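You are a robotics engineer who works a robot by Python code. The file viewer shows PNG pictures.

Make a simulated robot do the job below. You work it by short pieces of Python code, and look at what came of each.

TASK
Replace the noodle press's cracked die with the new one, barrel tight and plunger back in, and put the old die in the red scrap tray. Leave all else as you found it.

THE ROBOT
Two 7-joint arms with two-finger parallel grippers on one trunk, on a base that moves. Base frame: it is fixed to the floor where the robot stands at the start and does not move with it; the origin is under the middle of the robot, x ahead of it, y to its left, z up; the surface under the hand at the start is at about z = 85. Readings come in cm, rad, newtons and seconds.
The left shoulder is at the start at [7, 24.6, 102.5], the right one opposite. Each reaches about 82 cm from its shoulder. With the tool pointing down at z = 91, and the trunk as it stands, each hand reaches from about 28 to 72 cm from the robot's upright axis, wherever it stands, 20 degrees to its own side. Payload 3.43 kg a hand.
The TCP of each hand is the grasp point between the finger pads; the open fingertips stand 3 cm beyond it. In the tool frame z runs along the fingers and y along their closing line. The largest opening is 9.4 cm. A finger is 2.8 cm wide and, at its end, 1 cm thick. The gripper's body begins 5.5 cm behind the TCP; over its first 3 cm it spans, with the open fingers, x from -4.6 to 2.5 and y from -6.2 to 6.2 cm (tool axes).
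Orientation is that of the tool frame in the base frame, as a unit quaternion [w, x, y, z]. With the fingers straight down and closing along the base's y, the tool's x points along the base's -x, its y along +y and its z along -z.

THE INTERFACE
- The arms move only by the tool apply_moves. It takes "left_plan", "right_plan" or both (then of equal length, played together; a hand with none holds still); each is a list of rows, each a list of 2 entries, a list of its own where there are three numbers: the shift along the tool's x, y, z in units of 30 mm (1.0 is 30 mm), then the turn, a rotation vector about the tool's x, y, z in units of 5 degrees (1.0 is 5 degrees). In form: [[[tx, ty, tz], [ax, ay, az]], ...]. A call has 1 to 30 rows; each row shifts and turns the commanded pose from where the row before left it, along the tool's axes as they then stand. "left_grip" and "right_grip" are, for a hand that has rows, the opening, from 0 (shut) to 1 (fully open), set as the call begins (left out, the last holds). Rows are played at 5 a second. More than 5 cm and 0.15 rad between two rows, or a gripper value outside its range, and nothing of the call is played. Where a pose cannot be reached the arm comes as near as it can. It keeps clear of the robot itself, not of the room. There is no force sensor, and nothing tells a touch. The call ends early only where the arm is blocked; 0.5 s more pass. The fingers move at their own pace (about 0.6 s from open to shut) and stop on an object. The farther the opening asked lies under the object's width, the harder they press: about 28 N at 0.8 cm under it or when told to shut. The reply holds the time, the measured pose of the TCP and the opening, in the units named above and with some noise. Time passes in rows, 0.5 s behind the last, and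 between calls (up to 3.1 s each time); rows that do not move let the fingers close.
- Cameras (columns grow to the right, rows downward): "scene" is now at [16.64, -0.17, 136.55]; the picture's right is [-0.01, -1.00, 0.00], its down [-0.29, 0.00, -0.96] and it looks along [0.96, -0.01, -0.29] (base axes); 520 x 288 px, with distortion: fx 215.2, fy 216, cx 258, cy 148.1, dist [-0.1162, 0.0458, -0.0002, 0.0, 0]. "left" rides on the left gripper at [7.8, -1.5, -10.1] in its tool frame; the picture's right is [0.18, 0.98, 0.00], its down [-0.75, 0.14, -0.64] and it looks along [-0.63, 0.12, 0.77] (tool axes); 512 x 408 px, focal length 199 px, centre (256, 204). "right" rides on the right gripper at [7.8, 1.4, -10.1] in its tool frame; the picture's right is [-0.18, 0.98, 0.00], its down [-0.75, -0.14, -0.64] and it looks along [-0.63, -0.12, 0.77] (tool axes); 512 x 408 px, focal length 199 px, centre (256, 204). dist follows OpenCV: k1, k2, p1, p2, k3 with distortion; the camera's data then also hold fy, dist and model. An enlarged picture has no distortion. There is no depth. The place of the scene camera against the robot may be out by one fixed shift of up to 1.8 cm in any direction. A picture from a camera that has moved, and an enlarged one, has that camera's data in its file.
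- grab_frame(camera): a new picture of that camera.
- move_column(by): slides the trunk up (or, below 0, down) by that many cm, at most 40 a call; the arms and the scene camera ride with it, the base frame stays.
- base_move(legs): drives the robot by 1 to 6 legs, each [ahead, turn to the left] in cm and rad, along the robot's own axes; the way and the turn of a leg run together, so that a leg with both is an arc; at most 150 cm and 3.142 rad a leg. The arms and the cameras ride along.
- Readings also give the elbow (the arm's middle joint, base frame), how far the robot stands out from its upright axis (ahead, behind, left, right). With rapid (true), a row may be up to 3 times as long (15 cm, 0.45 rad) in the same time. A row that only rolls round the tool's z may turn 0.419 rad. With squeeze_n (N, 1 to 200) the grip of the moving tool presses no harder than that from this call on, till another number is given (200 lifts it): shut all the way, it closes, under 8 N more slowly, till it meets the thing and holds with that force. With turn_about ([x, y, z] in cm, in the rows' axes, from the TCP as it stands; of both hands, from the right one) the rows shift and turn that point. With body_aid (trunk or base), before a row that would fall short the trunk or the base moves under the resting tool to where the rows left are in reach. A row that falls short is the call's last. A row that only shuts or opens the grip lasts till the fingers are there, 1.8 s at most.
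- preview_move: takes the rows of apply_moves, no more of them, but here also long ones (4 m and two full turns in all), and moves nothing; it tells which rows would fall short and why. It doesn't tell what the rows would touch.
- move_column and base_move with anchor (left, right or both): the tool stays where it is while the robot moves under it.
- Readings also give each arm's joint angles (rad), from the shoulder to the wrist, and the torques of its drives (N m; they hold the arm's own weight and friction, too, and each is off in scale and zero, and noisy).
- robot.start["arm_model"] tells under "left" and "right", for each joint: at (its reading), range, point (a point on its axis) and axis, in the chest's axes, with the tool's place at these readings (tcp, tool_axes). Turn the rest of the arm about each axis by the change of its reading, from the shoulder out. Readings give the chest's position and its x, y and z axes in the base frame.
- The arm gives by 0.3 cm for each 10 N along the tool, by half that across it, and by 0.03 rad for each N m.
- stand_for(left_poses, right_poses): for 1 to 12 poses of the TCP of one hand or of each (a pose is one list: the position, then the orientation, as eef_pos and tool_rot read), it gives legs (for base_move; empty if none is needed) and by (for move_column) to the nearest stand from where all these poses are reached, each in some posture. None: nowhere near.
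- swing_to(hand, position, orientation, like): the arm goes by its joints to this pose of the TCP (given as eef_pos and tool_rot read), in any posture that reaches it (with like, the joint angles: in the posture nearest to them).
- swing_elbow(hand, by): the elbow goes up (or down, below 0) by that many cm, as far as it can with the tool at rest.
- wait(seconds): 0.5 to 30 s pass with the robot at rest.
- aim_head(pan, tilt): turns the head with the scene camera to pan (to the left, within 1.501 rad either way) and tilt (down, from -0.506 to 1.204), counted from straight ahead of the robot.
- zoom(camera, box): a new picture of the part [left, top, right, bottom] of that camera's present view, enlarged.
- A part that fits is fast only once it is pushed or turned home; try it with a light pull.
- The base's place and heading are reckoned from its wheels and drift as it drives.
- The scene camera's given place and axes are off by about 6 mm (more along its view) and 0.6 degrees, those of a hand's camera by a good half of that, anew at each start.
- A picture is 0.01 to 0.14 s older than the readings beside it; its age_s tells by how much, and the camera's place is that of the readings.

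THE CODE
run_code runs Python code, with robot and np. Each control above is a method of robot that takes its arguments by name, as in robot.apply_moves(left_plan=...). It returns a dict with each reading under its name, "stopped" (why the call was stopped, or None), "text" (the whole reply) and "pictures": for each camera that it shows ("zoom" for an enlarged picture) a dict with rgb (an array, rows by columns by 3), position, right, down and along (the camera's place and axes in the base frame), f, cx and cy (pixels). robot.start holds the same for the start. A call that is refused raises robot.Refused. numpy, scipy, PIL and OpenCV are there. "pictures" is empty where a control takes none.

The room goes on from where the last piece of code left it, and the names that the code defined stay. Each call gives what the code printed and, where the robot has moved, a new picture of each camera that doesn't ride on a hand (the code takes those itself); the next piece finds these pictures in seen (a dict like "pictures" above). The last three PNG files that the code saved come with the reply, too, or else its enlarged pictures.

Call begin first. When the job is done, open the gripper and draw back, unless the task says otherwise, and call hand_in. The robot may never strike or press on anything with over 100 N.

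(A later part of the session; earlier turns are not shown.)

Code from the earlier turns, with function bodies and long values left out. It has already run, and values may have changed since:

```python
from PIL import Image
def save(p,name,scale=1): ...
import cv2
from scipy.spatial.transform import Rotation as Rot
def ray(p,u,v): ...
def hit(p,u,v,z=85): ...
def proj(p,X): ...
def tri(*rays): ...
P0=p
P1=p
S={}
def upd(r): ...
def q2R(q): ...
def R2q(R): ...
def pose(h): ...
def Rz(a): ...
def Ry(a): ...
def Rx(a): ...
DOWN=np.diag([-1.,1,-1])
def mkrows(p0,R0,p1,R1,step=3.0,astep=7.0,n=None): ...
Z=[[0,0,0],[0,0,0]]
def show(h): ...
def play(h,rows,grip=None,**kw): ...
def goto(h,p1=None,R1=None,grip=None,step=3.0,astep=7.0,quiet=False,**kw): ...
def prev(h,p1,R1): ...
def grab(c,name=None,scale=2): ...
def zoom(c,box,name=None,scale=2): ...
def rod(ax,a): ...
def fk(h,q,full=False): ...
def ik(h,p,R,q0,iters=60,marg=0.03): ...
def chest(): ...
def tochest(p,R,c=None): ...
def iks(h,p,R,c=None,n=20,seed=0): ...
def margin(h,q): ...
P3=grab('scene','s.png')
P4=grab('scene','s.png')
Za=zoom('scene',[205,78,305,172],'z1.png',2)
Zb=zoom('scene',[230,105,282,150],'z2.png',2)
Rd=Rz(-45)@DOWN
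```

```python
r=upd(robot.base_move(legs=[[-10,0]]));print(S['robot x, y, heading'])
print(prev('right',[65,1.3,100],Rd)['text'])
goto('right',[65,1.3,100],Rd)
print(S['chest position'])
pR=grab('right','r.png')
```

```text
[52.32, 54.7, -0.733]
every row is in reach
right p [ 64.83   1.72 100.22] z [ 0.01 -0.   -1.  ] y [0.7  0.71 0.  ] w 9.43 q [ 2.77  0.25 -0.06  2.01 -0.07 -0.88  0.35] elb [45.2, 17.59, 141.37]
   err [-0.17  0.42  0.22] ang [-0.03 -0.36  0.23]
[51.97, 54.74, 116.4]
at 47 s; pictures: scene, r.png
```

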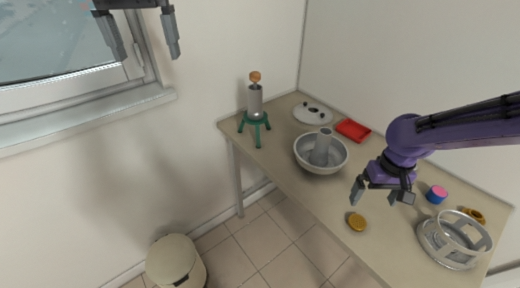

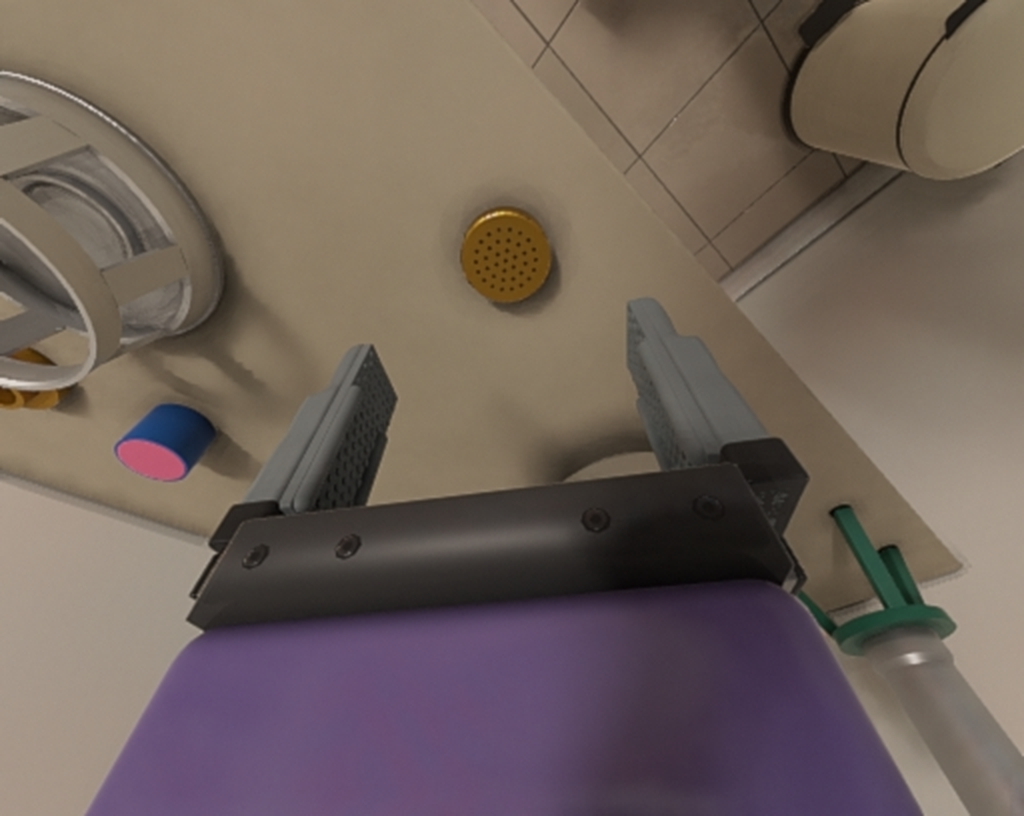

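```python
from scipy import ndimage as ndi
def camR(p): return np.array([p['right'],p['down'],p['along']],float).T
def zoom_at(c,p,X,half=30,name=None,scale=2):
    u,v=proj(p,X); H,W=p['rgb'].shape[:2]; hv=half*H/W
    u=np.clip(u,half,W-half);v=np.clip(v,hv,H-hv)
    return zoom(c,[u-half,v-hv,u+half,v+hv],name,scale)
def holes(z):
    hsv=cv2.cvtColor(z['rgb'],cv2.COLOR_RGB2HSV)
    m=(hsv[...,1]>150)&(hsv[...,0]>10)&(hsv[...,0]<32)&(hsv[...,2]>60)
    lab,n=ndi.label(m); k=np.argmax(ndi.sum(m,lab,range(1,n+1)))+1
    M=ndi.binary_fill_holes(lab==k); Mi=ndi.binary_erosion(M,iterations=6)
    g=ndi.gaussian_filter(z['rgb'][...,0].astype(float),1.0)
    med=np.median(g[Mi]); d=(g<0.7*med)&Mi
    lab,n=ndi.label(d); w=np.clip(0.7*med-g,0,None)
    c=np.array(ndi.center_of_mass(w,lab,range(1,n+1)))[:,::-1]; a=ndi.sum(d,lab,range(1,n+1))
    return c[(a>0.3*np.median(a))&(a<3*np.median(a))],M
def dieview(h,X,name=None):
    p=grab(h); z=zoom_at(h,p,X,42,name)
    c,M=holes(z); m=c.mean(0); c0=c[np.argmin(np.linalg.norm(c-m,axis=1))]
    return dict(z=z,c=c,c0=c0,M=M,pose=pose(h))
DIE=np.array([65.5,1.5,86.3])
v=dieview('right',DIE,'z.png');print(len(v['c']),v['c0'],v['c'].mean(0),v['z']['f'],v['z']['rgb'].shape,hit(v['z'],*v['c0'],86.3))
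p,R=v['pose'];np.set_printoptions(precision=3)
print(R.T@(v['z']['position']-p),R.T@camR(v['z']))
```

```text
37 [218.5  203.31] [218.47 201.85] 1210.3 (408, 512, 3) [64.88  1.04 86.3 ]
[  7.823   1.445 -10.112] [[-0.186 -0.755 -0.629]
 [ 0.983 -0.143 -0.119]
 [ 0.    -0.64   0.768]]
at 47 s; pictures: z.png
```

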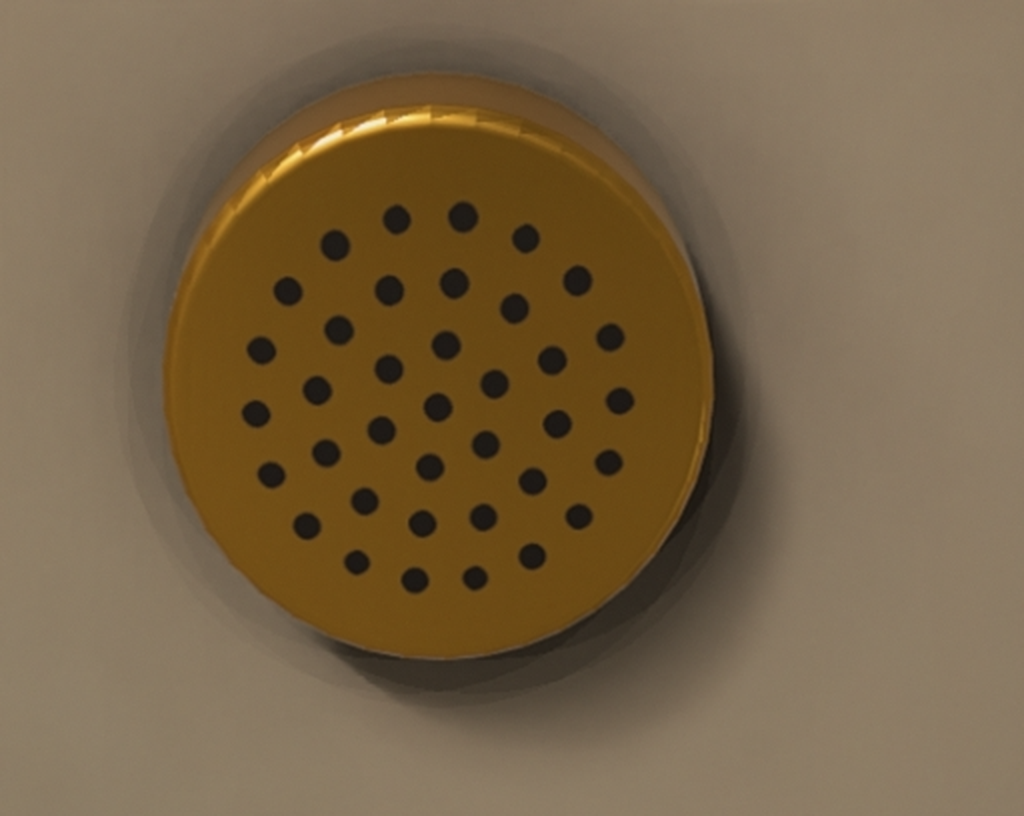

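```python
DIE=np.array([64.9,1.0,86.3])
views=[v]
def tiltR(yaw,tx=0,ty=0): return Rz(yaw)@DOWN@Rx(tx)@Ry(ty)
def at(R,off): return DIE-R@np.array(off,float)   # die at tool coords off
plan=[(tiltR(-45),[0,0,7]),(tiltR(-45),[5,3,9]),(tiltR(0),[0,0,8]),(tiltR(45),[0,0,8]),(tiltR(0,15,0),[3,-3,11]),(tiltR(-45,0,25),[0,0,9]),(tiltR(-45,0,-20),[0,0,9]),(tiltR(-90,-15,0),[0,0,9]),(tiltR(-135),[0,0,8]),(tiltR(-90),[4,-3,16]),(tiltR(-45),[-2,3,12])]
for R1,off in plan:
    p1=at(R1,off);t=prev('right',p1,R1)['text']
    if 'every row' not in t: print('skip',t[:150]);continue
    goto('right',p1,R1,quiet=True); upd(robot.wait(seconds=0.5))
    v=dieview('right',DIE);views.append(v);print(pose('right')[0],len(v['c']),hit(v['z'],*v['c0'],86.3),S['right_elbow'])
```

```text
[64.86  0.89 93.28] 37 [65.058  1.006 86.3  ] [48.45, 14.3, 138.4]
[66.3  -4.78 95.28] 37 [65.102  1.046 86.3  ] [48.06, 12.66, 136.76]
[64.82  1.04 94.2 ] 37 [65.527  1.117 86.3  ] [44.39, 12.05, 137.46]
[64.75  1.12 94.35] 37 [65.76  1.5  86.3 ] [40.7, 9.44, 135.02]
[68.17  6.77 96.19] 37 [65.521  0.831 86.3  ] [50.87, 21.63, 141.56]
[67.5  -1.69 94.42] 37 [64.81  1.12 86.3 ] [53.69, 11.07, 132.01]
[62.73  3.17 94.69] 37 [65.183  0.762 86.3  ] [46.97, 19.53, 142.0]
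[62.55  1.03 95.04] 37 [64.746  1.196 86.3  ] [42.37, 14.64, 139.86]
[64.99  0.9  94.3 ] 38 [64.412  1.664 86.3  ] [55.18, 20.25, 138.88]
[ 67.82  -3.03 102.27] 37 [64.544  1.304 86.3  ] [50.39, 18.62, 140.4]
[61.41  0.37 98.29] 37 [65.011  0.826 86.3  ] [43.88, 16.58, 141.1]
at 73 s; pictures: scene, 100_zoom.png, 105_zoom.png, 110_zoom.png
```

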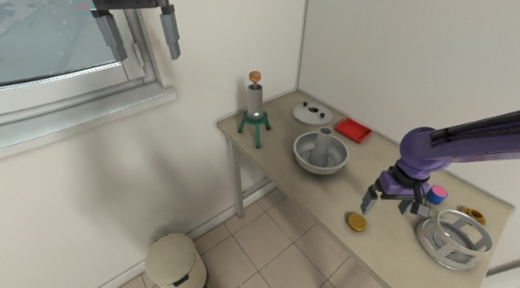

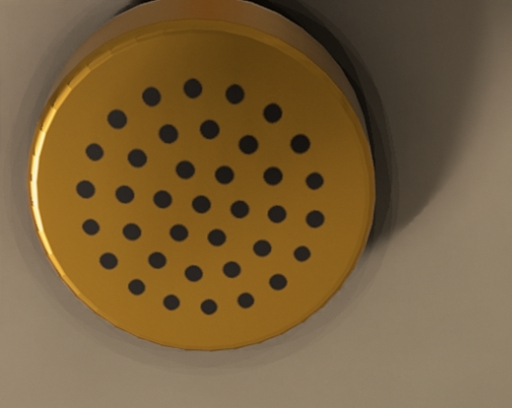

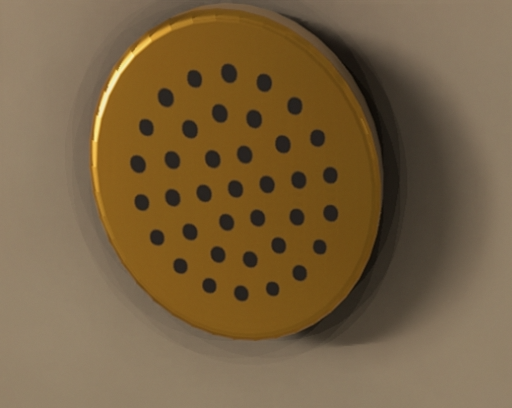

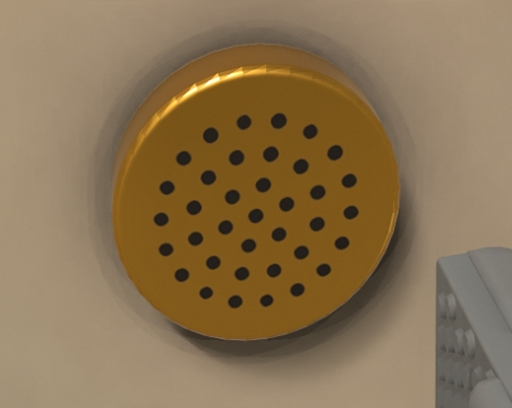

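```python
from scipy.optimize import least_squares
def corr(p,x):
    q=dict(p);C=camR(p);C2=C@Rot.from_rotvec(x[3:6]).as_matrix()
    q['position']=np.array(p['position'])+C@x[:3];q['right'],q['down'],q['along']=C2.T;return q
def projN(p,X):
    q=(np.atleast_2d(X)-p['position'])@camR(p);x=q[:,0]/q[:,2];y=q[:,1]/q[:,2]
    if 'dist' in p:
        k=p['dist'];r2=x*x+y*y;s=1+k[0]*r2+k[1]*r2*r2;x=x*s;y=y*s
    return np.c_[p['cx']+p['f']*x,p['cy']+p.get('fy',p['f'])*y]
def res1(x):
    out=[]
    for v in views:
        q=corr(v['z'],x[3:9]);d=np.linalg.norm(x[:3]-q['position'])
        out+=list((projN(q,x[:3])[0]-v['c0'])/q['f']*d/0.05)
        c=v['c'];P=np.array([hit(q,*u,x[2]) for u in c]);P0_=hit(q,*v['c0'],x[2]);rr=np.sort(np.linalg.norm(P-P0_,axis=1))[19:37]
        out.append((rr.mean()-x[9])/0.005)
    return np.r_[out,x[3:6]/0.3,x[6:9]/0.006]
f=least_squares(res1,np.r_[DIE,np.zeros(6),1.7])
print(f.x);print(f.fun[:-6].reshape(-1,3).T);print('sd',np.sqrt(np.diag(np.linalg.inv(f.jac.T@f.jac))))
CAL={'right':f.x[3:9].copy(),'left':np.zeros(6),'scene':np.zeros(6)};DIE=f.x[:3].copy()
```

```text
[65.088  1.599 86.827  0.251 -0.164 -0.5   -0.002  0.01  -0.003  1.782]
[[ 0.622 -1.108 -1.198 -0.733  0.677  0.373  0.758  0.161 -0.91  -0.104  0.184  1.716]
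 [ 2.618  0.78  -0.349 -0.223  0.262 -1.239  0.192  1.129 -0.725 -0.401  0.078 -1.59 ]
 [ 0.529 -0.729  0.948 -0.789  0.097 -0.526 -0.521  1.013  0.022  0.198 -0.211 -0.032]]
sd [0.021 0.021 0.072 0.071 0.078 0.098 0.003 0.003 0.003 0.007]
at 73 s; pictures: none, as the robot has not moved
```

```python
def circ(c,r,z,n=72):
    a=np.linspace(0,2*np.pi,n+1);return np.c_[c[0]+r*np.cos(a),c[1]+r*np.sin(a),np.full(n+1,z)]
def overlay(p,curves,name,scale=2,cols=None):
    im=cv2.resize(p['rgb'],None,fx=scale,fy=scale,interpolation=cv2.INTER_CUBIC).copy()
    cols=cols or [(255,0,0),(0,255,0),(0,0,255),(255,255,0),(255,0,255),(0,255,255)]
    for i,c in enumerate(curves):
        u=(projN(p,c)+0.5)*scale-0.5
        for a in u: 
            if np.abs(a).max()<1e4: cv2.circle(im,(int(round(a[0]*16)),int(round(a[1]*16))),20,cols[i%len(cols)],-1,cv2.LINE_AA,4)
    Image.fromarray(im).save(name)
def cz(h,p): return corr(p,CAL[h])
for k,i in enumerate([1,6]):
    q=cz('right',views[i]['z']);c=hit(q,*views[i]['c0'],DIE[2])
    overlay(q,[circ(c,2.6,86.83),circ(c,2.6,85.4)],f'o{k}.png')
goto('right',at(tiltR(-45,0,20),[-5,0,5]),tiltR(-45,0,20))
p=grab('right');z=zoom_at('right',p,DIE,45);q=cz('right',z)
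overlay(q,[circ(DIE,2.6,86.83),circ(DIE,2.6,85.4)],'o2.png')
```

```text
right p [62.92  3.72 93.28] z [-0.244  0.245 -0.938] y [0.705 0.709 0.002] w 9.43 q [ 2.463  0.258 -0.007  1.84   0.044 -1.154  0.419] elb [50.49, 12.82, 136.21]
   err [-0.055  0.008  0.044] ang [0.262 0.08  0.185]
at 74 s; pictures: scene, o0.png, o1.png, o2.png
```

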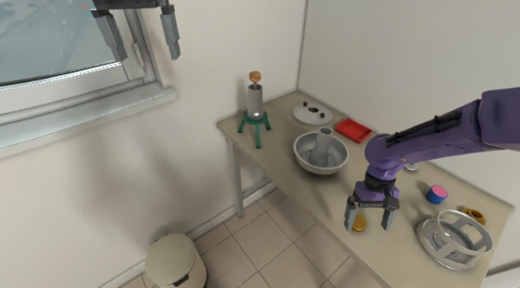

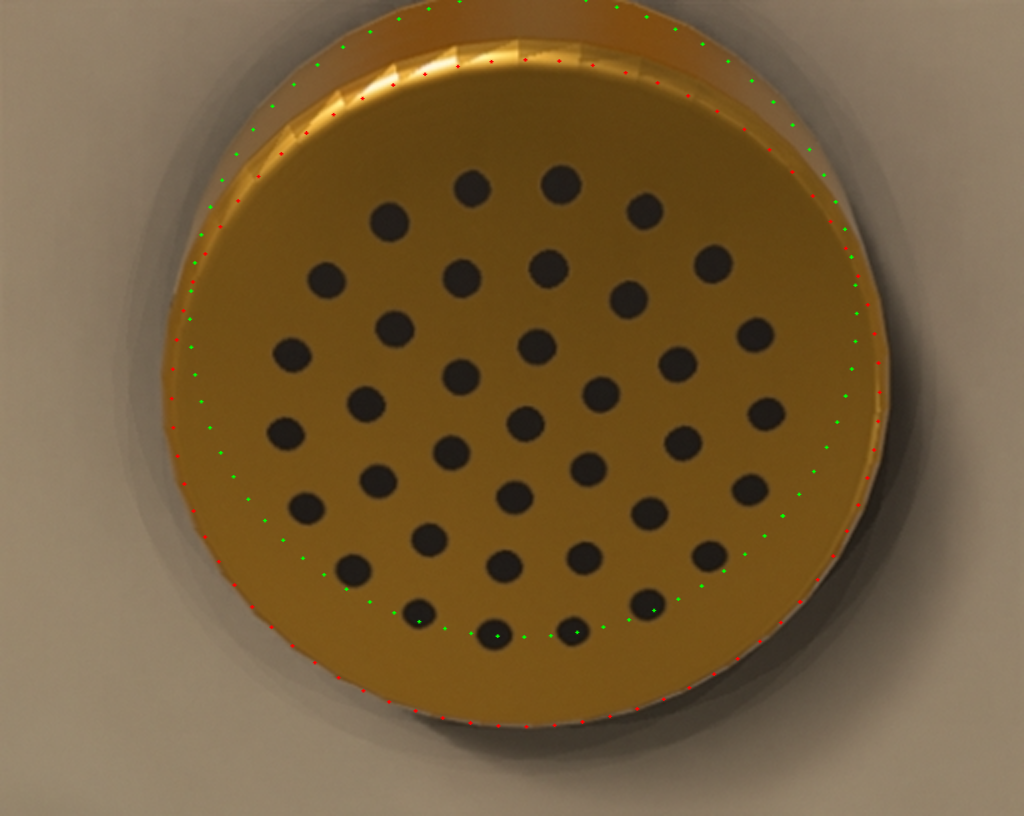

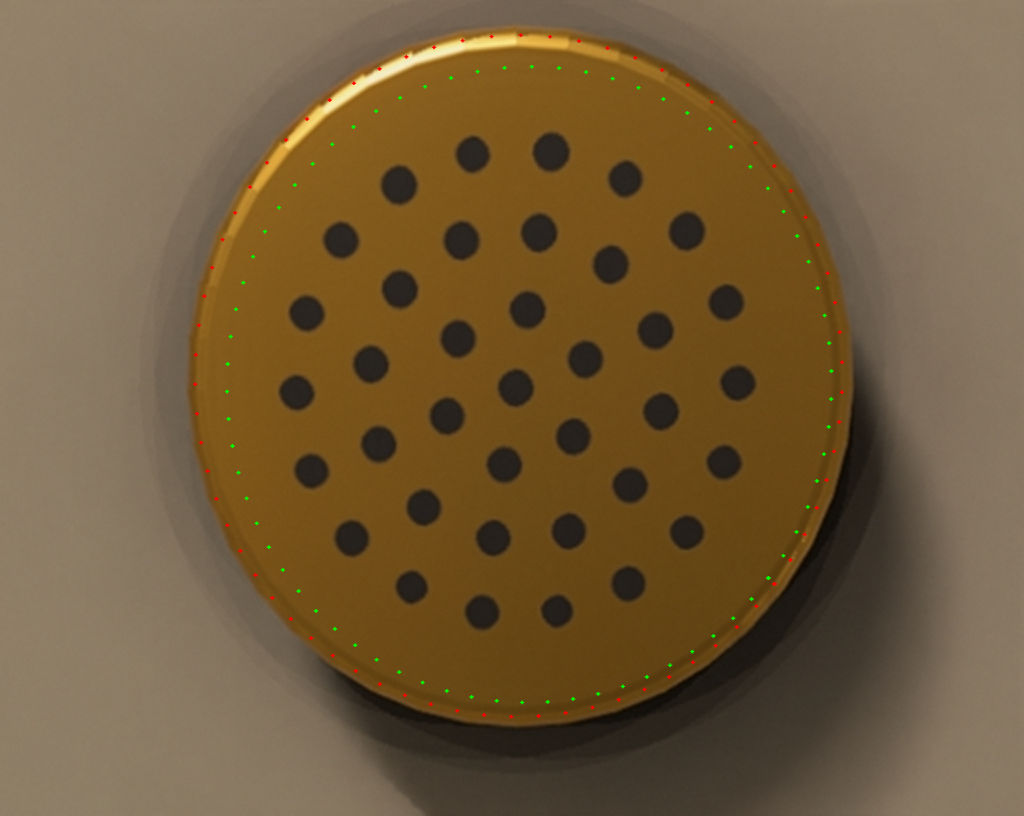

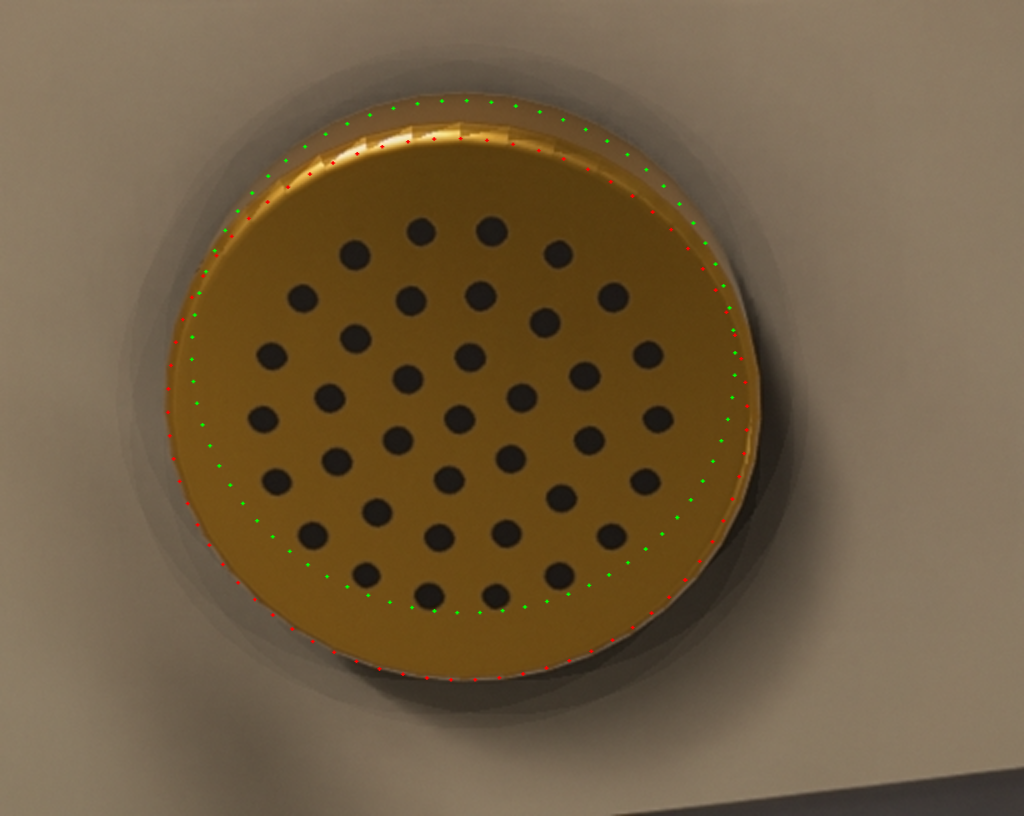

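```python
np.set_printoptions(precision=2)
Rd=tiltR(-45)
goto('right',[DIE[0],DIE[1],92],Rd,grip=0.75)
goto('right',[DIE[0],DIE[1],89.5],Rd,step=1)
goto('right',[DIE[0],DIE[1],88.7],Rd,step=0.5)
print(S['right_joint torques'])
p=grab('right');z=zoom('right',[170,100,340,235],'z.png')
ps=grab('scene');zoom_at('scene',ps,DIE,35,'zs.png')
```

```text
right p [65.06  1.68 91.96] z [-0.  0. -1.] y [0.71 0.71 0.  ] w 7.08 q [ 2.54  0.24 -0.05  1.98 -0.16 -0.65  0.31] elb [49.33, 14.28, 137.78]
   err [-0.03  0.08 -0.04] ang [0.26 0.02 0.08]
right p [65.19  1.41 89.51] z [ 0. -0. -1.] y [ 0.71  0.7  -0.  ] w 7.08 q [ 2.47  0.24 -0.05  1.97 -0.18 -0.57  0.3 ] elb [50.55, 13.38, 136.52]
   err [ 0.1  -0.19  0.01] ang [-0.19 -0.17 -0.28]
right p [65.08  1.68 88.74] z [-0.  0. -1.] y [0.71 0.71 0.  ] w 7.08 q [ 2.44  0.24 -0.04  1.97 -0.18 -0.56  0.3 ] elb [51.16, 13.02, 136.24]
   err [-0.01  0.08  0.04] ang [0.26 0.02 0.08]
[18.33, -3.34, -0.88, -5.39, -0.14, 0.15, -0.59]
at 77 s; pictures: scene, z.png, zs.png
```

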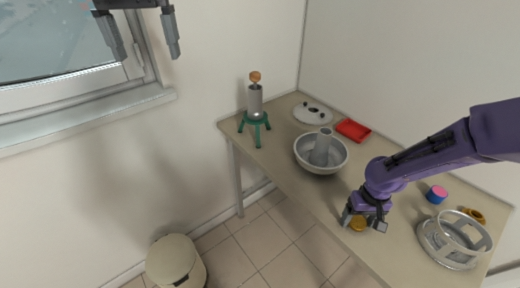

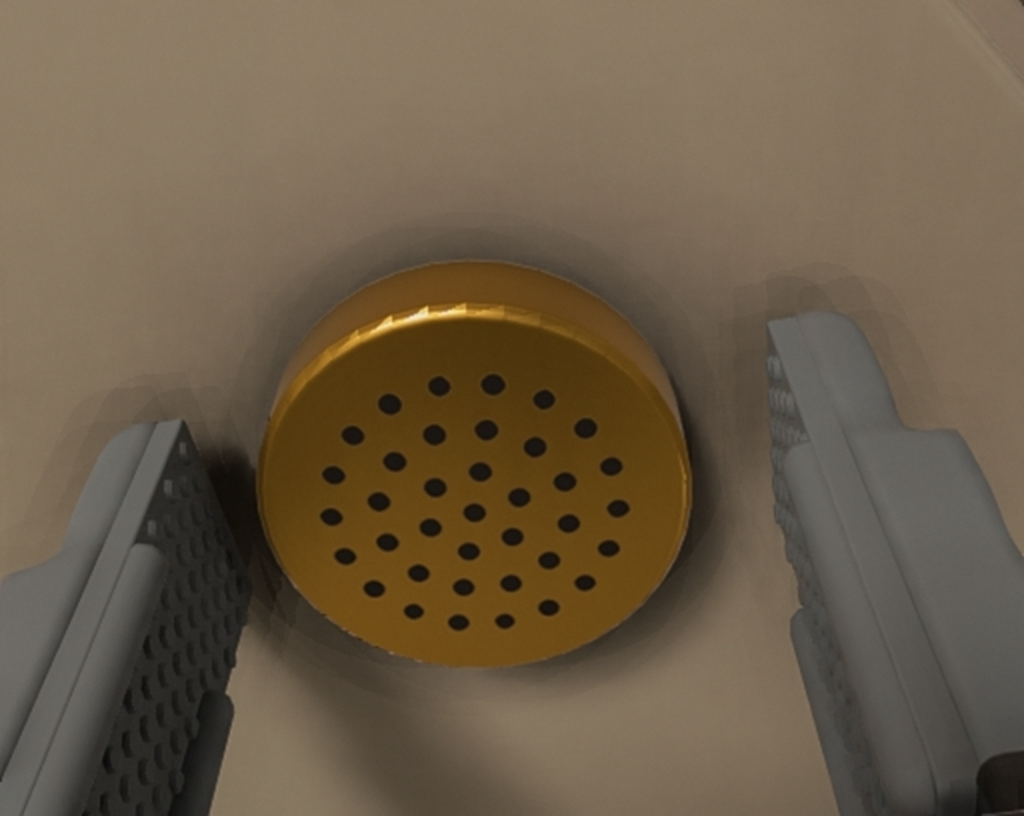

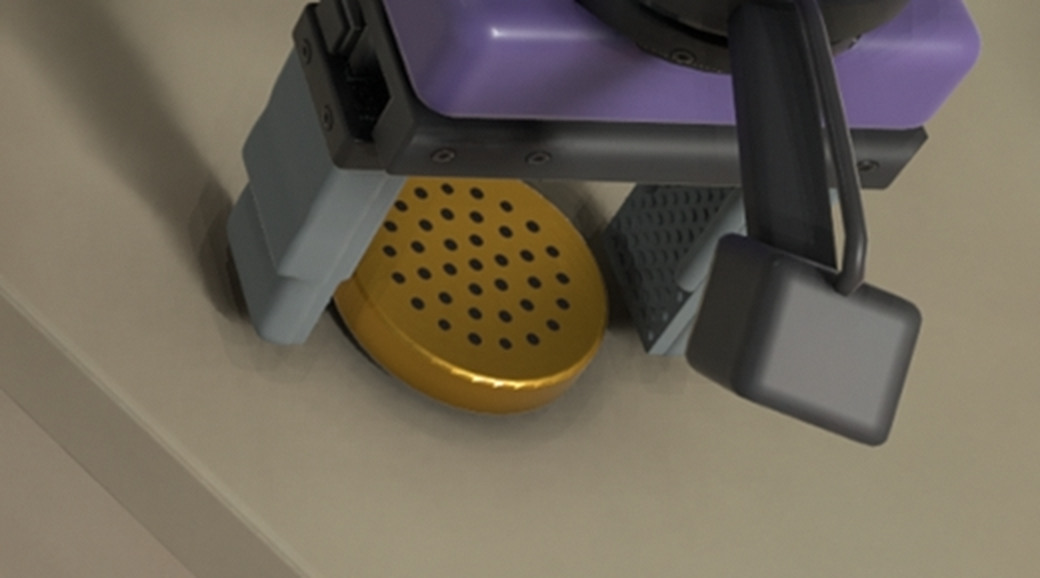

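```python
play('right',[Z]*5,grip=0.0,squeeze_n=20);show('right')
def dieintool(name=None):
    z=zoom('right',[200,135,300,215],name);c,M=holes(z);m=c.mean(0);c0=c[np.argmin(np.linalg.norm(c-m,axis=1))]
    q=cz('right',z);p,R=pose('right')
    # solve depth from ring radius
    def on(u,zt):
        o,d=ray(q,*u);o=R.T@(o-p);d=R.T@d;return o+d*(zt-o[2])/d[2]
    def rad(zt):
        P=np.array([on(u,zt) for u in c]);return np.sort(np.linalg.norm(P-on(c0,zt),axis=1))[19:37].mean()
    r1,r2=rad(1.5),rad(2.5);zt=1.5+(1.782-r1)/(r2-r1)
    print('n',len(c),'c0',c0,'die top in tool',on(c0,zt));return on(c0,zt)
dieintool()
goto('right',[DIE[0],DIE[1],100],Rd,step=1.5)
dieintool('z.png')
```

```text
right p [65.08  1.67 88.72] z [-0.  0. -1.] y [0.71 0.71 0.  ] w 5.35 q [ 2.44  0.24 -0.04  1.96 -0.18 -0.56  0.3 ] elb [51.16, 13.02, 136.24]
n 38 c0 [261.49 252.69] die top in tool [-0.06  0.19  1.91]
right p [ 65.06   1.83 100.01] z [ 0.01 -0.   -1.  ] y [0.7  0.71 0.  ] w 5.35 q [ 2.76  0.25 -0.05  2.01 -0.08 -0.88  0.37] elb [45.14, 17.6, 141.36]
   err [-0.03  0.23  0.01] ang [-0.13 -0.32  0.23]
n 38 c0 [261.44 252.7 ] die top in tool [-0.21  0.06  1.87]
at 81 s; pictures: scene, z.png
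```

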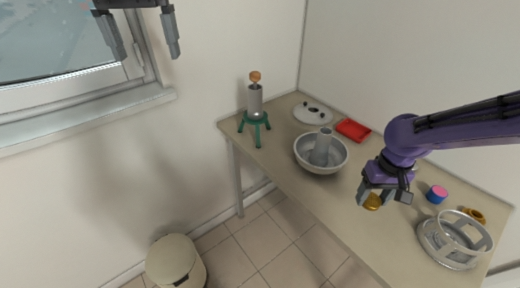

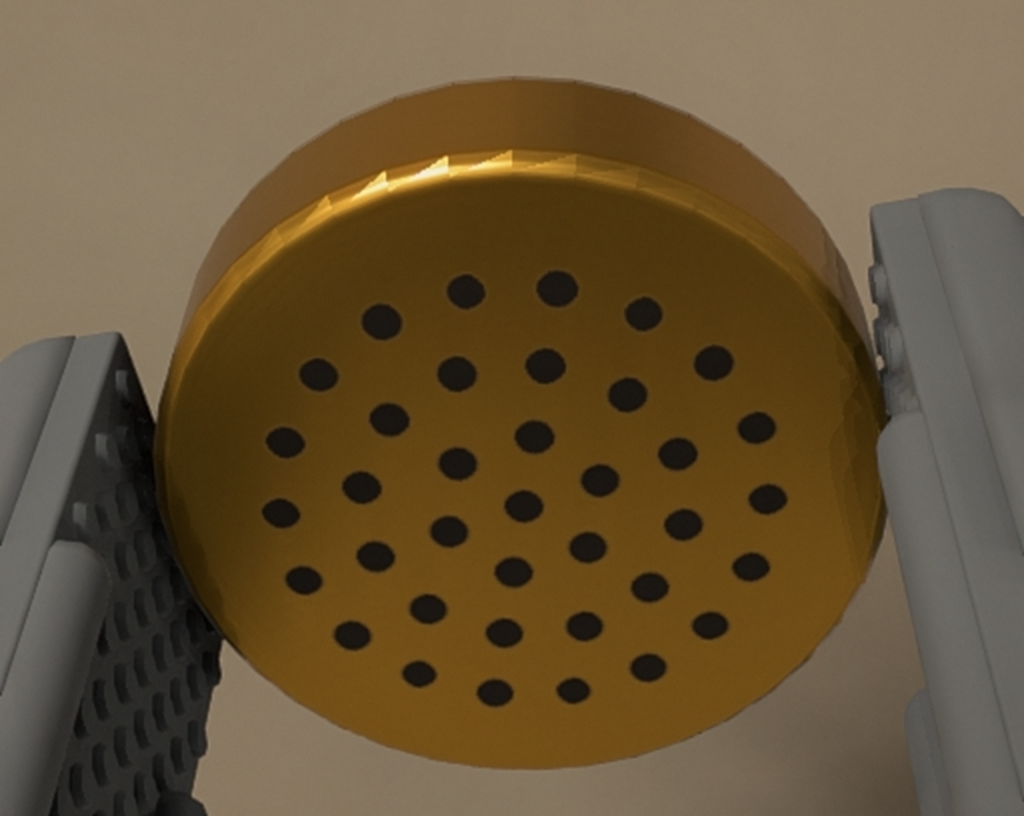

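```python
np.set_printoptions(precision=3)
A=[];B=[]
for v in views:
    p,R=v['pose'];A.append(R.T@(v['z']['position']-p));B.append(R.T@camR(v['z']))
Bm=Rot.from_matrix(np.array(B)).mean().as_matrix()
for a,b in zip(A,B): print(a,np.degrees(Rot.from_matrix(b@Bm.T).as_rotvec()))
print(np.mean(A,0),Bm)
for i in range(3):
    upd(robot.wait(seconds=0.5));p=grab('right');print(S['right_eef_pos'],S['right_tool_rot'],p['position'],p['along'])
```

```text
[  7.823   1.445 -10.112] [0.017 0.161 0.106]
[  7.736   1.541 -10.006] [ 0.095  0.001 -0.196]
[  7.75    1.594 -10.084] [-0.005  0.041  0.056]
[  7.586   1.56  -10.092] [ 0.051  0.02  -0.   ]
[  7.602   1.224 -10.079] [ 0.109 -0.076  0.099]
[ 7.684  1.383 -9.911] [-0.036 -0.148 -0.01 ]
[  7.692   1.491 -10.035] [0.07  0.033 0.071]
[  7.722   1.55  -10.135] [-0.07  -0.008 -0.016]
[  7.65    1.632 -10.071] [ 0.047  0.091 -0.127]
[  7.825   1.471 -10.075] [-0.071 -0.044  0.006]
[  7.896   1.562 -10.02 ] [-0.111 -0.172  0.135]
[  7.633   1.4   -10.085] [-0.095  0.101 -0.124]
[  7.717   1.488 -10.059] [[-0.184 -0.753 -0.631]
 [ 0.983 -0.142 -0.118]
 [-0.001 -0.642  0.767]]
[65.07, 1.81, 100.01] [0.003, 0.381, 0.925, 0.0] [ 60.68   8.27 110.05] [ 0.368 -0.531 -0.763]
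[65.07, 1.8, 100.0] [0.003, 0.381, 0.925, 0.0] [ 60.68   8.27 110.03] [ 0.368 -0.531 -0.764]
[65.07, 1.8, 99.99] [0.003, 0.381, 0.925, 0.0] [ 60.68   8.26 110.03] [ 0.368 -0.531 -0.764]
at 83 s; pictures: scene
```

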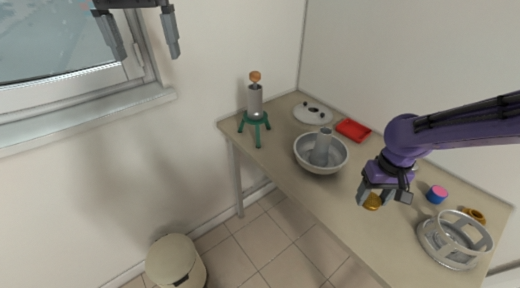

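```python
Am=np.mean(A,0)
import copy
vs0=views
views=[]
for v in vs0:
    w=dict(v);z=dict(v['z']);p,R=v['pose'];z['position']=p+R@Am;z['right'],z['down'],z['along']=(R@Bm).T;w['z']=z;views.append(w)
f2=least_squares(res1,np.r_[DIE,np.zeros(6),1.7]);print(f2.x,f2.cost,f.cost)
views=vs0
MOUNT={'right':(Am,Bm)}
def cpose(h,p=None):
    p=p or grab(h);a,b=MOUNT[h];R=camR(p)@b.T;R=Rot.from_matrix(R).as_matrix();return p['position']-R@a,R
print(cpose('right'))
goto('right',[72,8,116],Rd)
np.set_printoptions(precision=2)
```

```text
[64.975  1.571 86.719  0.168 -0.193 -0.592 -0.002  0.009  0.003  1.796] 25.551444337973823 16.72434924083716
(array([ 65.142,   1.733, 100.009]), array([[-0.709,  0.705,  0.004],
       [ 0.705,  0.709, -0.003],
       [-0.005,  0.   , -1.   ]]))
right p [ 72.06   7.86 115.96] z [-0.003 -0.003 -1.   ] y [ 0.712  0.702 -0.004] w 5.35 q [ 2.962  0.175  0.215  1.798  0.187 -1.435  0.733] elb [43.35, 23.18, 144.23]
   err [ 0.06 -0.14 -0.04] ang [-0.168  0.193 -0.39 ]
at 84 s; pictures: scene
```

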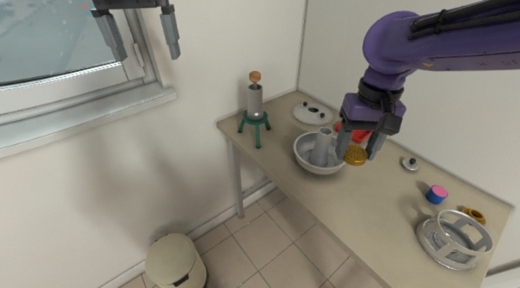

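```python
def stand(x,y,hd,z): return np.array([x,y,z],float),Rz(hd)
def sideR(az,tilt): return Rz(az)@Ry(-(90-tilt))@DOWN@Rz(180)
c=stand(78,30.5,-45,121)
def rep(h,p,R,c,n=14):
    qs=iks(h,p,R,c,n=n);print(h,p,len(qs))
    for q in sorted(qs,key=lambda q:-margin(h,q).min())[:4]:
        print('    ',q,'elb',c[1]@fk(h,q,True)[2][3]+c[0],round(margin(h,q).min(),2))
rep('left',[113,-0.6,91.5],sideR(-33,15),c,30)
for p in [[117.8,-3.7,128],[117.8,-3.7,109],[89.3,-38.6,89],[105,-18,89],[68,-22,101],[76,-31,89]]:
    rep('right',p,tiltR(-30),c)
print(robot.stand_for(left_poses=[[113,-0.6,91.5]+R2q(sideR(-33,15))],right_poses=[[117.8,-3.7,128]+R2q(tiltR(-30))])['text'])
robot.aim_head(pan=0.5,tilt=0.95);P5=grab('scene','s.png')
```

```text
left [113, -0.6, 91.5] 18
     [ 0.62  0.36  1.67  1.88 -1.36  2.06  0.88] elb [117.28  36.57  98.22] 0.63
     [ 1.14  0.29  1.19  1.88 -1.07  2.37  1.11] elb [122.32  28.85 108.17] 0.5
     [ 1.45  0.12  0.92  1.88 -0.72  2.37  1.42] elb [121.29  23.51 115.59] 0.49
     [ 1.43  0.13  0.94  1.88 -0.75  2.38  1.39] elb [121.49  23.87 115.09] 0.49
right [117.8, -3.7, 128] 5
     [ 2.04 -0.06  1.68  0.83 -0.27 -2.51  1.7 ] elb [ 86.86  -6.55 134.27] 0.34
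     [ 2.37 -0.14  0.98  0.82  0.16 -2.11  1.24] elb [ 84.99  -2.07 140.08] 0.26
     [ 2.46 -0.22  0.75  0.82  0.37 -2.04  1.11] elb [ 84.98   0.35 141.2 ] 0.18
     [ 2.55 -0.35  0.44  0.83  2.49  2.01  2.77] elb [ 85.49   3.78 141.73] 0.06
right [117.8, -3.7, 109] 5
     [ 1.88  0.1   1.35  1.26 -0.65 -1.81  1.41] elb [ 85.2  -11.59 129.39] 0.5
     [ 1.95  0.08  1.26  1.26 -0.59 -1.73  1.35] elb [ 85.13 -10.89 131.03] 0.49
     [ 2.43 -0.32  0.49  1.26  0.27 -1.33  0.73] elb [ 86.83   1.77 139.78] 0.08
     [ 2.45 -0.37  0.44  1.25  0.35 -1.32  0.68] elb [ 87.1    2.93 139.83] 0.03
right [89.3, -38.6, 89] 6
     [ 1.66  0.93  1.04  1.26 -0.98 -1.36  0.39] elb [ 63.99 -20.92 121.18] 1.22
     [ 1.8   0.86  0.78  1.26 -0.85 -1.24  0.32] elb [ 65.51 -20.84 123.66] 1.17
     [ 1.23  0.98  1.71  1.26 -1.22 -1.64  0.51] elb [ 62.17 -20.16 115.11] 0.86
     [ 1.77 -0.2  -0.84  1.26  1.43 -1.18 -0.78] elb [ 88.34  -9.52 124.75] 0.2
right [105, -18, 89] 5
     [ 1.47  0.62  1.35  1.54 -1.2  -1.53  1.12] elb [ 72.92 -19.81 117.73] 0.98
     [ 1.23  0.64  1.66  1.54 -1.31 -1.74  1.18] elb [ 71.8  -19.08 112.87] 0.9
     [ 2.09  0.06  0.32  1.54 -0.33 -0.76  0.48] elb [ 83.63 -11.23 132.99] 0.47
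     [ 2.15 -0.35 -0.06  1.54  0.61 -0.73 -0.15] elb [ 89.78  -2.13 133.38] 0.05
right [68, -22, 101] 7
     [-0.61  0.91 -2.3   2.33 -0.77 -2.68  1.11] elb [ 43.09  -3.77 106.8 ] 0.18
     [1.81 2.02 1.35 2.33 0.83 2.01 2.54] elb [ 39.45  -4.44 118.04] 0.18
     [ 1.37  2.01  1.69  2.33 -1.   -1.77  0.62] elb [ 39.46  -4.63 123.24] 0.18
     [ 2.52  2.22  0.85  2.33 -0.78 -2.65  1.1 ] elb [ 42.94  -3.79 107.06] 0.18
right [76, -31, 89] 9
     [ 1.86  1.49  0.9   1.85 -1.25 -1.41  0.51] elb [ 48.89 -15.73 120.59] 0.67
     [ 1.12  1.5   1.67  1.85 -1.27 -1.47  0.53] elb [ 48.46 -15.36 119.14] 0.67
     [ 1.64  1.5   1.13  1.85 -1.26 -1.43  0.52] elb [ 48.72 -15.6  120.06] 0.67
     [ 2.05 -0.11 -0.69  1.84  1.38 -0.84 -1.36] elb [ 85.37  -9.87 132.34] 0.29
legs: [[37.5, 0.0], [0.0, 0.524]]
by: 0.0
at 86 s; pictures: scene, s.png
```

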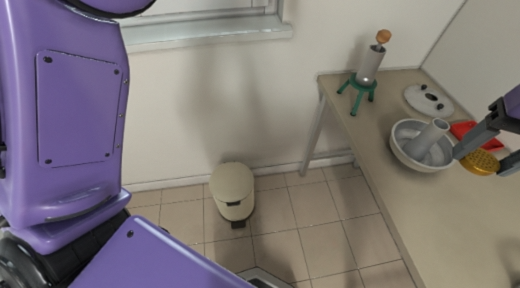

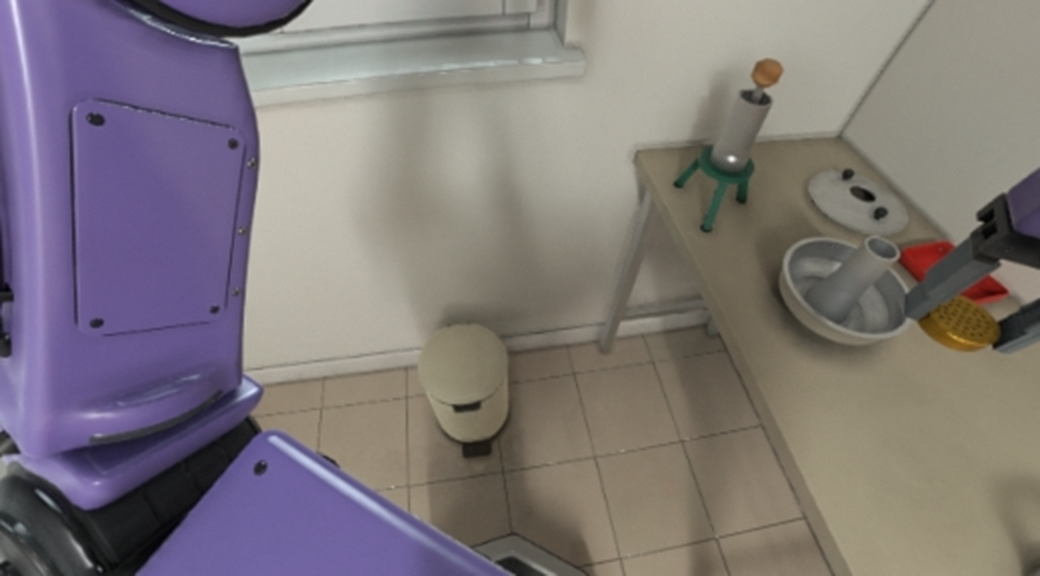

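```python
print('pedal',hit(P5,463/2,455/2,2),hit(P5,491/2,455/2,2),'binfoot',hit(P5,470/2,444/2,0),hit(P5,510/2,405/2,0))
print('sill',tri(ray(P5,585/2,56/2),ray(P4,338/2,212/2),ray(P3,307,32)))
print('wall',hit(P5,300/2,381/2,0),hit(P5,560/2,346/2,0))
print('table',hit(P5,637/2,152/2,85.35),hit(P5,850/2,560/2,85.35))
upd(robot.move_column(by=4.6))
print(S['chest position']);show('left');show('right')
# left hand target in chest frame: hold pose backed off and raised
c=stand(78,30.5,-45,121);Rl=sideR(-33,15)
pc,Rc=tochest(np.array([113,-0.6,91.5])-7*Rl[:,2]+[2,8,10],Rl,c);print(pc)
cp,cR=chest();pw,Rw=cR@pc+cp,cR@Rc
for q in iks('left',pw,Rw,n=30): print(q,fk('left',q,True)[2][3])
```

```text
pedal [105.18  57.17   2.  ] [103.11  48.31   2.  ] binfoot [108.84  54.37   0.  ] [119.12  38.28   0.  ]
sill (array([131.71,  21.56, 110.04]), [0.69, 1.22, 1.71])
wall [145.28 112.04   0.  ] [137.51  14.5    0.  ]
table [136.82   3.85  85.35] [56.71  9.19 85.35]
[51.89, 54.76, 120.92]
left p [105.56  31.98 138.22] z [-0. -0. -1.] y [ 0.67  0.74 -0.  ] w 9.4 q [ 2.61 -0.01  0.22  0.74  0.8  -2.39  1.06] elb [85.85, 56.06, 144.35]
right p [ 71.98   7.78 120.56] z [-0.  0. -1.] y [ 0.71  0.7  -0.  ] w 5.35 q [ 2.96  0.18  0.22  1.8   0.18 -1.44  0.74] elb [43.39, 23.12, 148.67]
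[ 35.88   8.42 -17.69]
[ 0.58  0.53  1.66  2.48 -1.92  2.7   0.15] [ 21.67  36.66 -22.05]
[ 0.11  0.43  1.95  2.48  2.82 -2.11 -1.36] [ 11.02  34.15 -27.19]
[ 2.17 -0.13  0.86  2.48 -1.31 -2.41  0.64] [31.48 18.67 14.55]
[ 0.12  0.43  1.94  2.48  2.83 -2.13 -1.34] [ 11.37  34.26 -27.1 ]
[ 1.99  0.02  0.89  2.48 -1.19 -2.78  0.79] [34.19 22.94 10.2 ]
[ 0.4   0.51  1.77  2.48 -1.84  2.46  0.25] [ 17.98  36.13 -24.36]
[ 1.98  0.03  0.9   2.48 -1.17 -2.8   0.81] [34.31 23.18  9.91]
[ 1.97  0.04  0.9   2.48 -0.55  2.83  1.43] [34.42 23.43  9.63]
[ 2.13 -0.1   0.87  2.48 -0.09  2.48  1.87] [32.19 19.61 13.67]
[ 0.12  0.43  1.94  2.48  2.83 -2.13 -1.34] [ 11.37  34.27 -27.1 ]
[ 2.47 -0.37  0.88  2.48  0.49  1.95  2.41] [24.75 12.   19.29]
[ 0.12  0.43  1.94  2.48  2.83 -2.13 -1.34] [ 11.37  34.27 -27.1 ]
[ 0.04  0.4   1.98  2.48  2.74 -2.04 -1.43] [  9.42  33.51 -27.6 ]
[ 2.41 -0.33  0.87  2.48 -1.37 -2.03  0.56] [26.23 13.2  18.61]
[-0.05  0.36  2.04  2.48  2.63 -1.93 -1.52] [  6.95  32.43 -28.03]
[ 0.6   0.53  1.64  2.48 -2.71 -2.74 -0.64] [ 22.18  36.71 -21.67]
[ 0.66  0.53  1.6   2.48 -1.99  2.83  0.08] [ 23.22  36.76 -20.87]
at 87 s; pictures: scene
```

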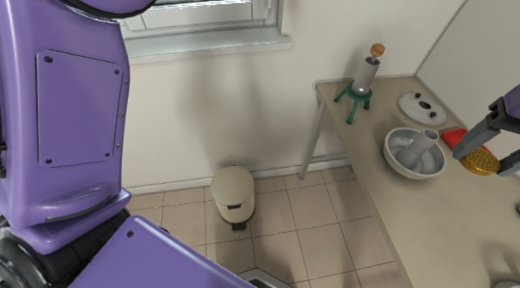

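```python
cp,cR=chest()
tgt=cp+cR@np.array([40,20,-3.]);R1=cR@DOWN
print(prev('left',tgt,R1)['text'])
goto('left',tgt,R1)
print(S['stands out'])
robot.aim_head(pan=0.0,tilt=0.85)
r=upd(robot.base_move(legs=[[0,-0.023],[35,0]]));print(r['text'])
P6=grab('scene','s.png')
```

```text
every row is in reach
left p [ 94.93  42.83 117.94] z [ 0. -0. -1.] y [0.67 0.75 0.  ] w 9.4 q [ 2.96  0.6   0.49  2.08 -0.21 -1.49  1.14] elb [89.01, 74.99, 144.83]
   err [-0.06  0.02  0.04] ang [-0.07 -0.13  0.23]
[52.3, 27.2, 47.4, 35.3]
t: 94.0
left_eef_pos: [120.12, 18.07, 117.72]
left_tool_rot: [0.0, 0.369, 0.929, -0.001]
left_width: 9.4
left_joint angles: [2.962, 0.602, 0.492, 2.084, -0.215, -1.494, 1.141]
left_joint torques: [8.45, -3.01, 5.68, -7.08, 0.29, -0.06, 0.15]
left_elbow: [114.73, 50.65, 144.88]
right_eef_pos: [96.37, -16.46, 120.55]
right_tool_rot: [-0.002, 0.396, 0.918, -0.001]
right_width: 5.35
right_joint angles: [2.962, 0.18, 0.216, 1.798, 0.183, -1.436, 0.737]
right_joint torques: [15.88, -0.72, 0.22, -8.94, 0.0, 0.0, -0.56]
right_elbow: [68.14, -0.24, 148.7]
trunk travel left (down, up): [-79.0, 5.0]
robot x, y, heading: [77.0, 31.18, -0.758]
stands out: [52.5, 27.2, 47.4, 35.2]
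chest position: [77.26, 30.88, 121.07]
chest axes: [[0.7264, -0.6873, -0.0017], [0.6873, 0.7264, 0.0001], [0.0012, -0.0013, 1.0]]
head pan, tilt: [-0.002, 0.852]
at 94 s; pictures: scene, s.png
```

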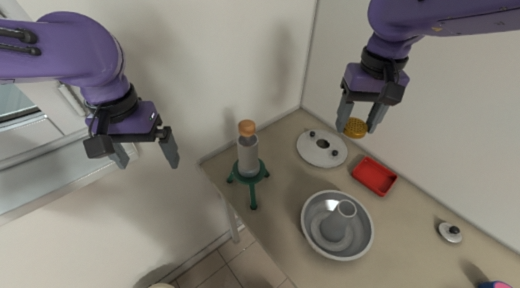

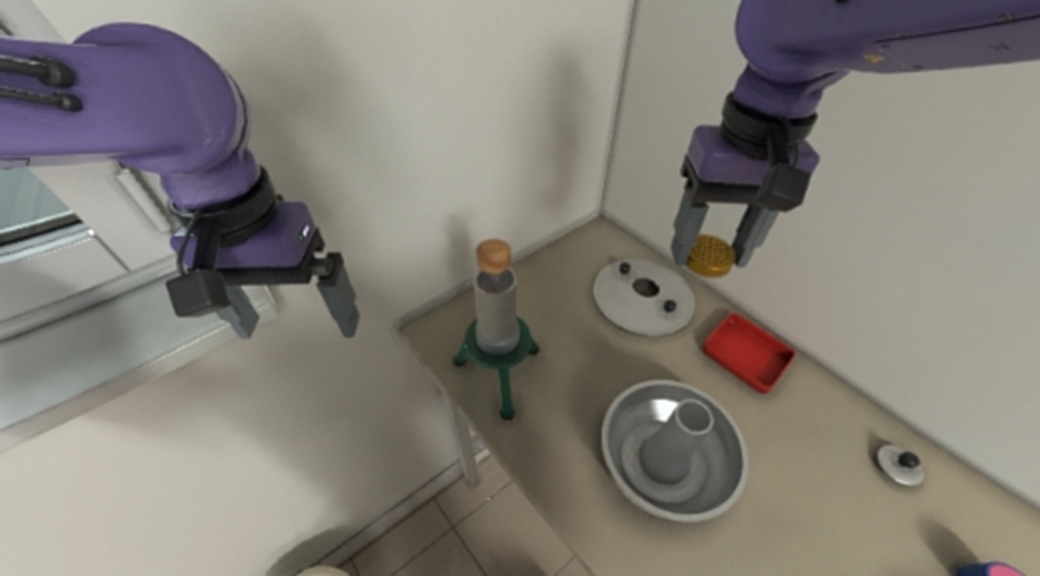

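```python
TZ=85.35
def topmap(p,x0,x1,y0,y1,z,name,s=10):
    xs=np.arange(x0,x1,1/s);ys=np.arange(y1,y0,-1/s);X,Y=np.meshgrid(xs,ys)
    u=projN(p,np.c_[X.ravel(),Y.ravel(),np.full(X.size,z)]).reshape(*X.shape,2).astype(np.float32)
    im=cv2.remap(p['rgb'],u[...,0],u[...,1],cv2.INTER_CUBIC).copy()
    g=10 if x1-x0>40 else 2
    for x in range(int(np.ceil(x0/g))*g,int(x1),g):
        cv2.line(im,(int((x-x0)*s),0),(int((x-x0)*s),im.shape[0]),(0,90,255),1);cv2.putText(im,str(x),(int((x-x0)*s)+2,12),0,0.45,(255,255,0),1)
    for y in range(int(np.ceil(y0/g))*g,int(y1),g):
        cv2.line(im,(0,int((y1-y)*s)),(im.shape[1],int((y1-y)*s)),(0,90,255),1);cv2.putText(im,str(y),(2,int((y1-y)*s)-2),0,0.45,(255,255,0),1)
    Image.fromarray(im).save(name)
robot.aim_head(pan=-0.4,tilt=0.95);P7=grab('scene','s.png')
topmap(P7,45,142,-55,15,TZ,'m.png')
pR=grab('right','r.png')
```

```text
at 95 s; pictures: scene, s.png, m.png, r.png
```

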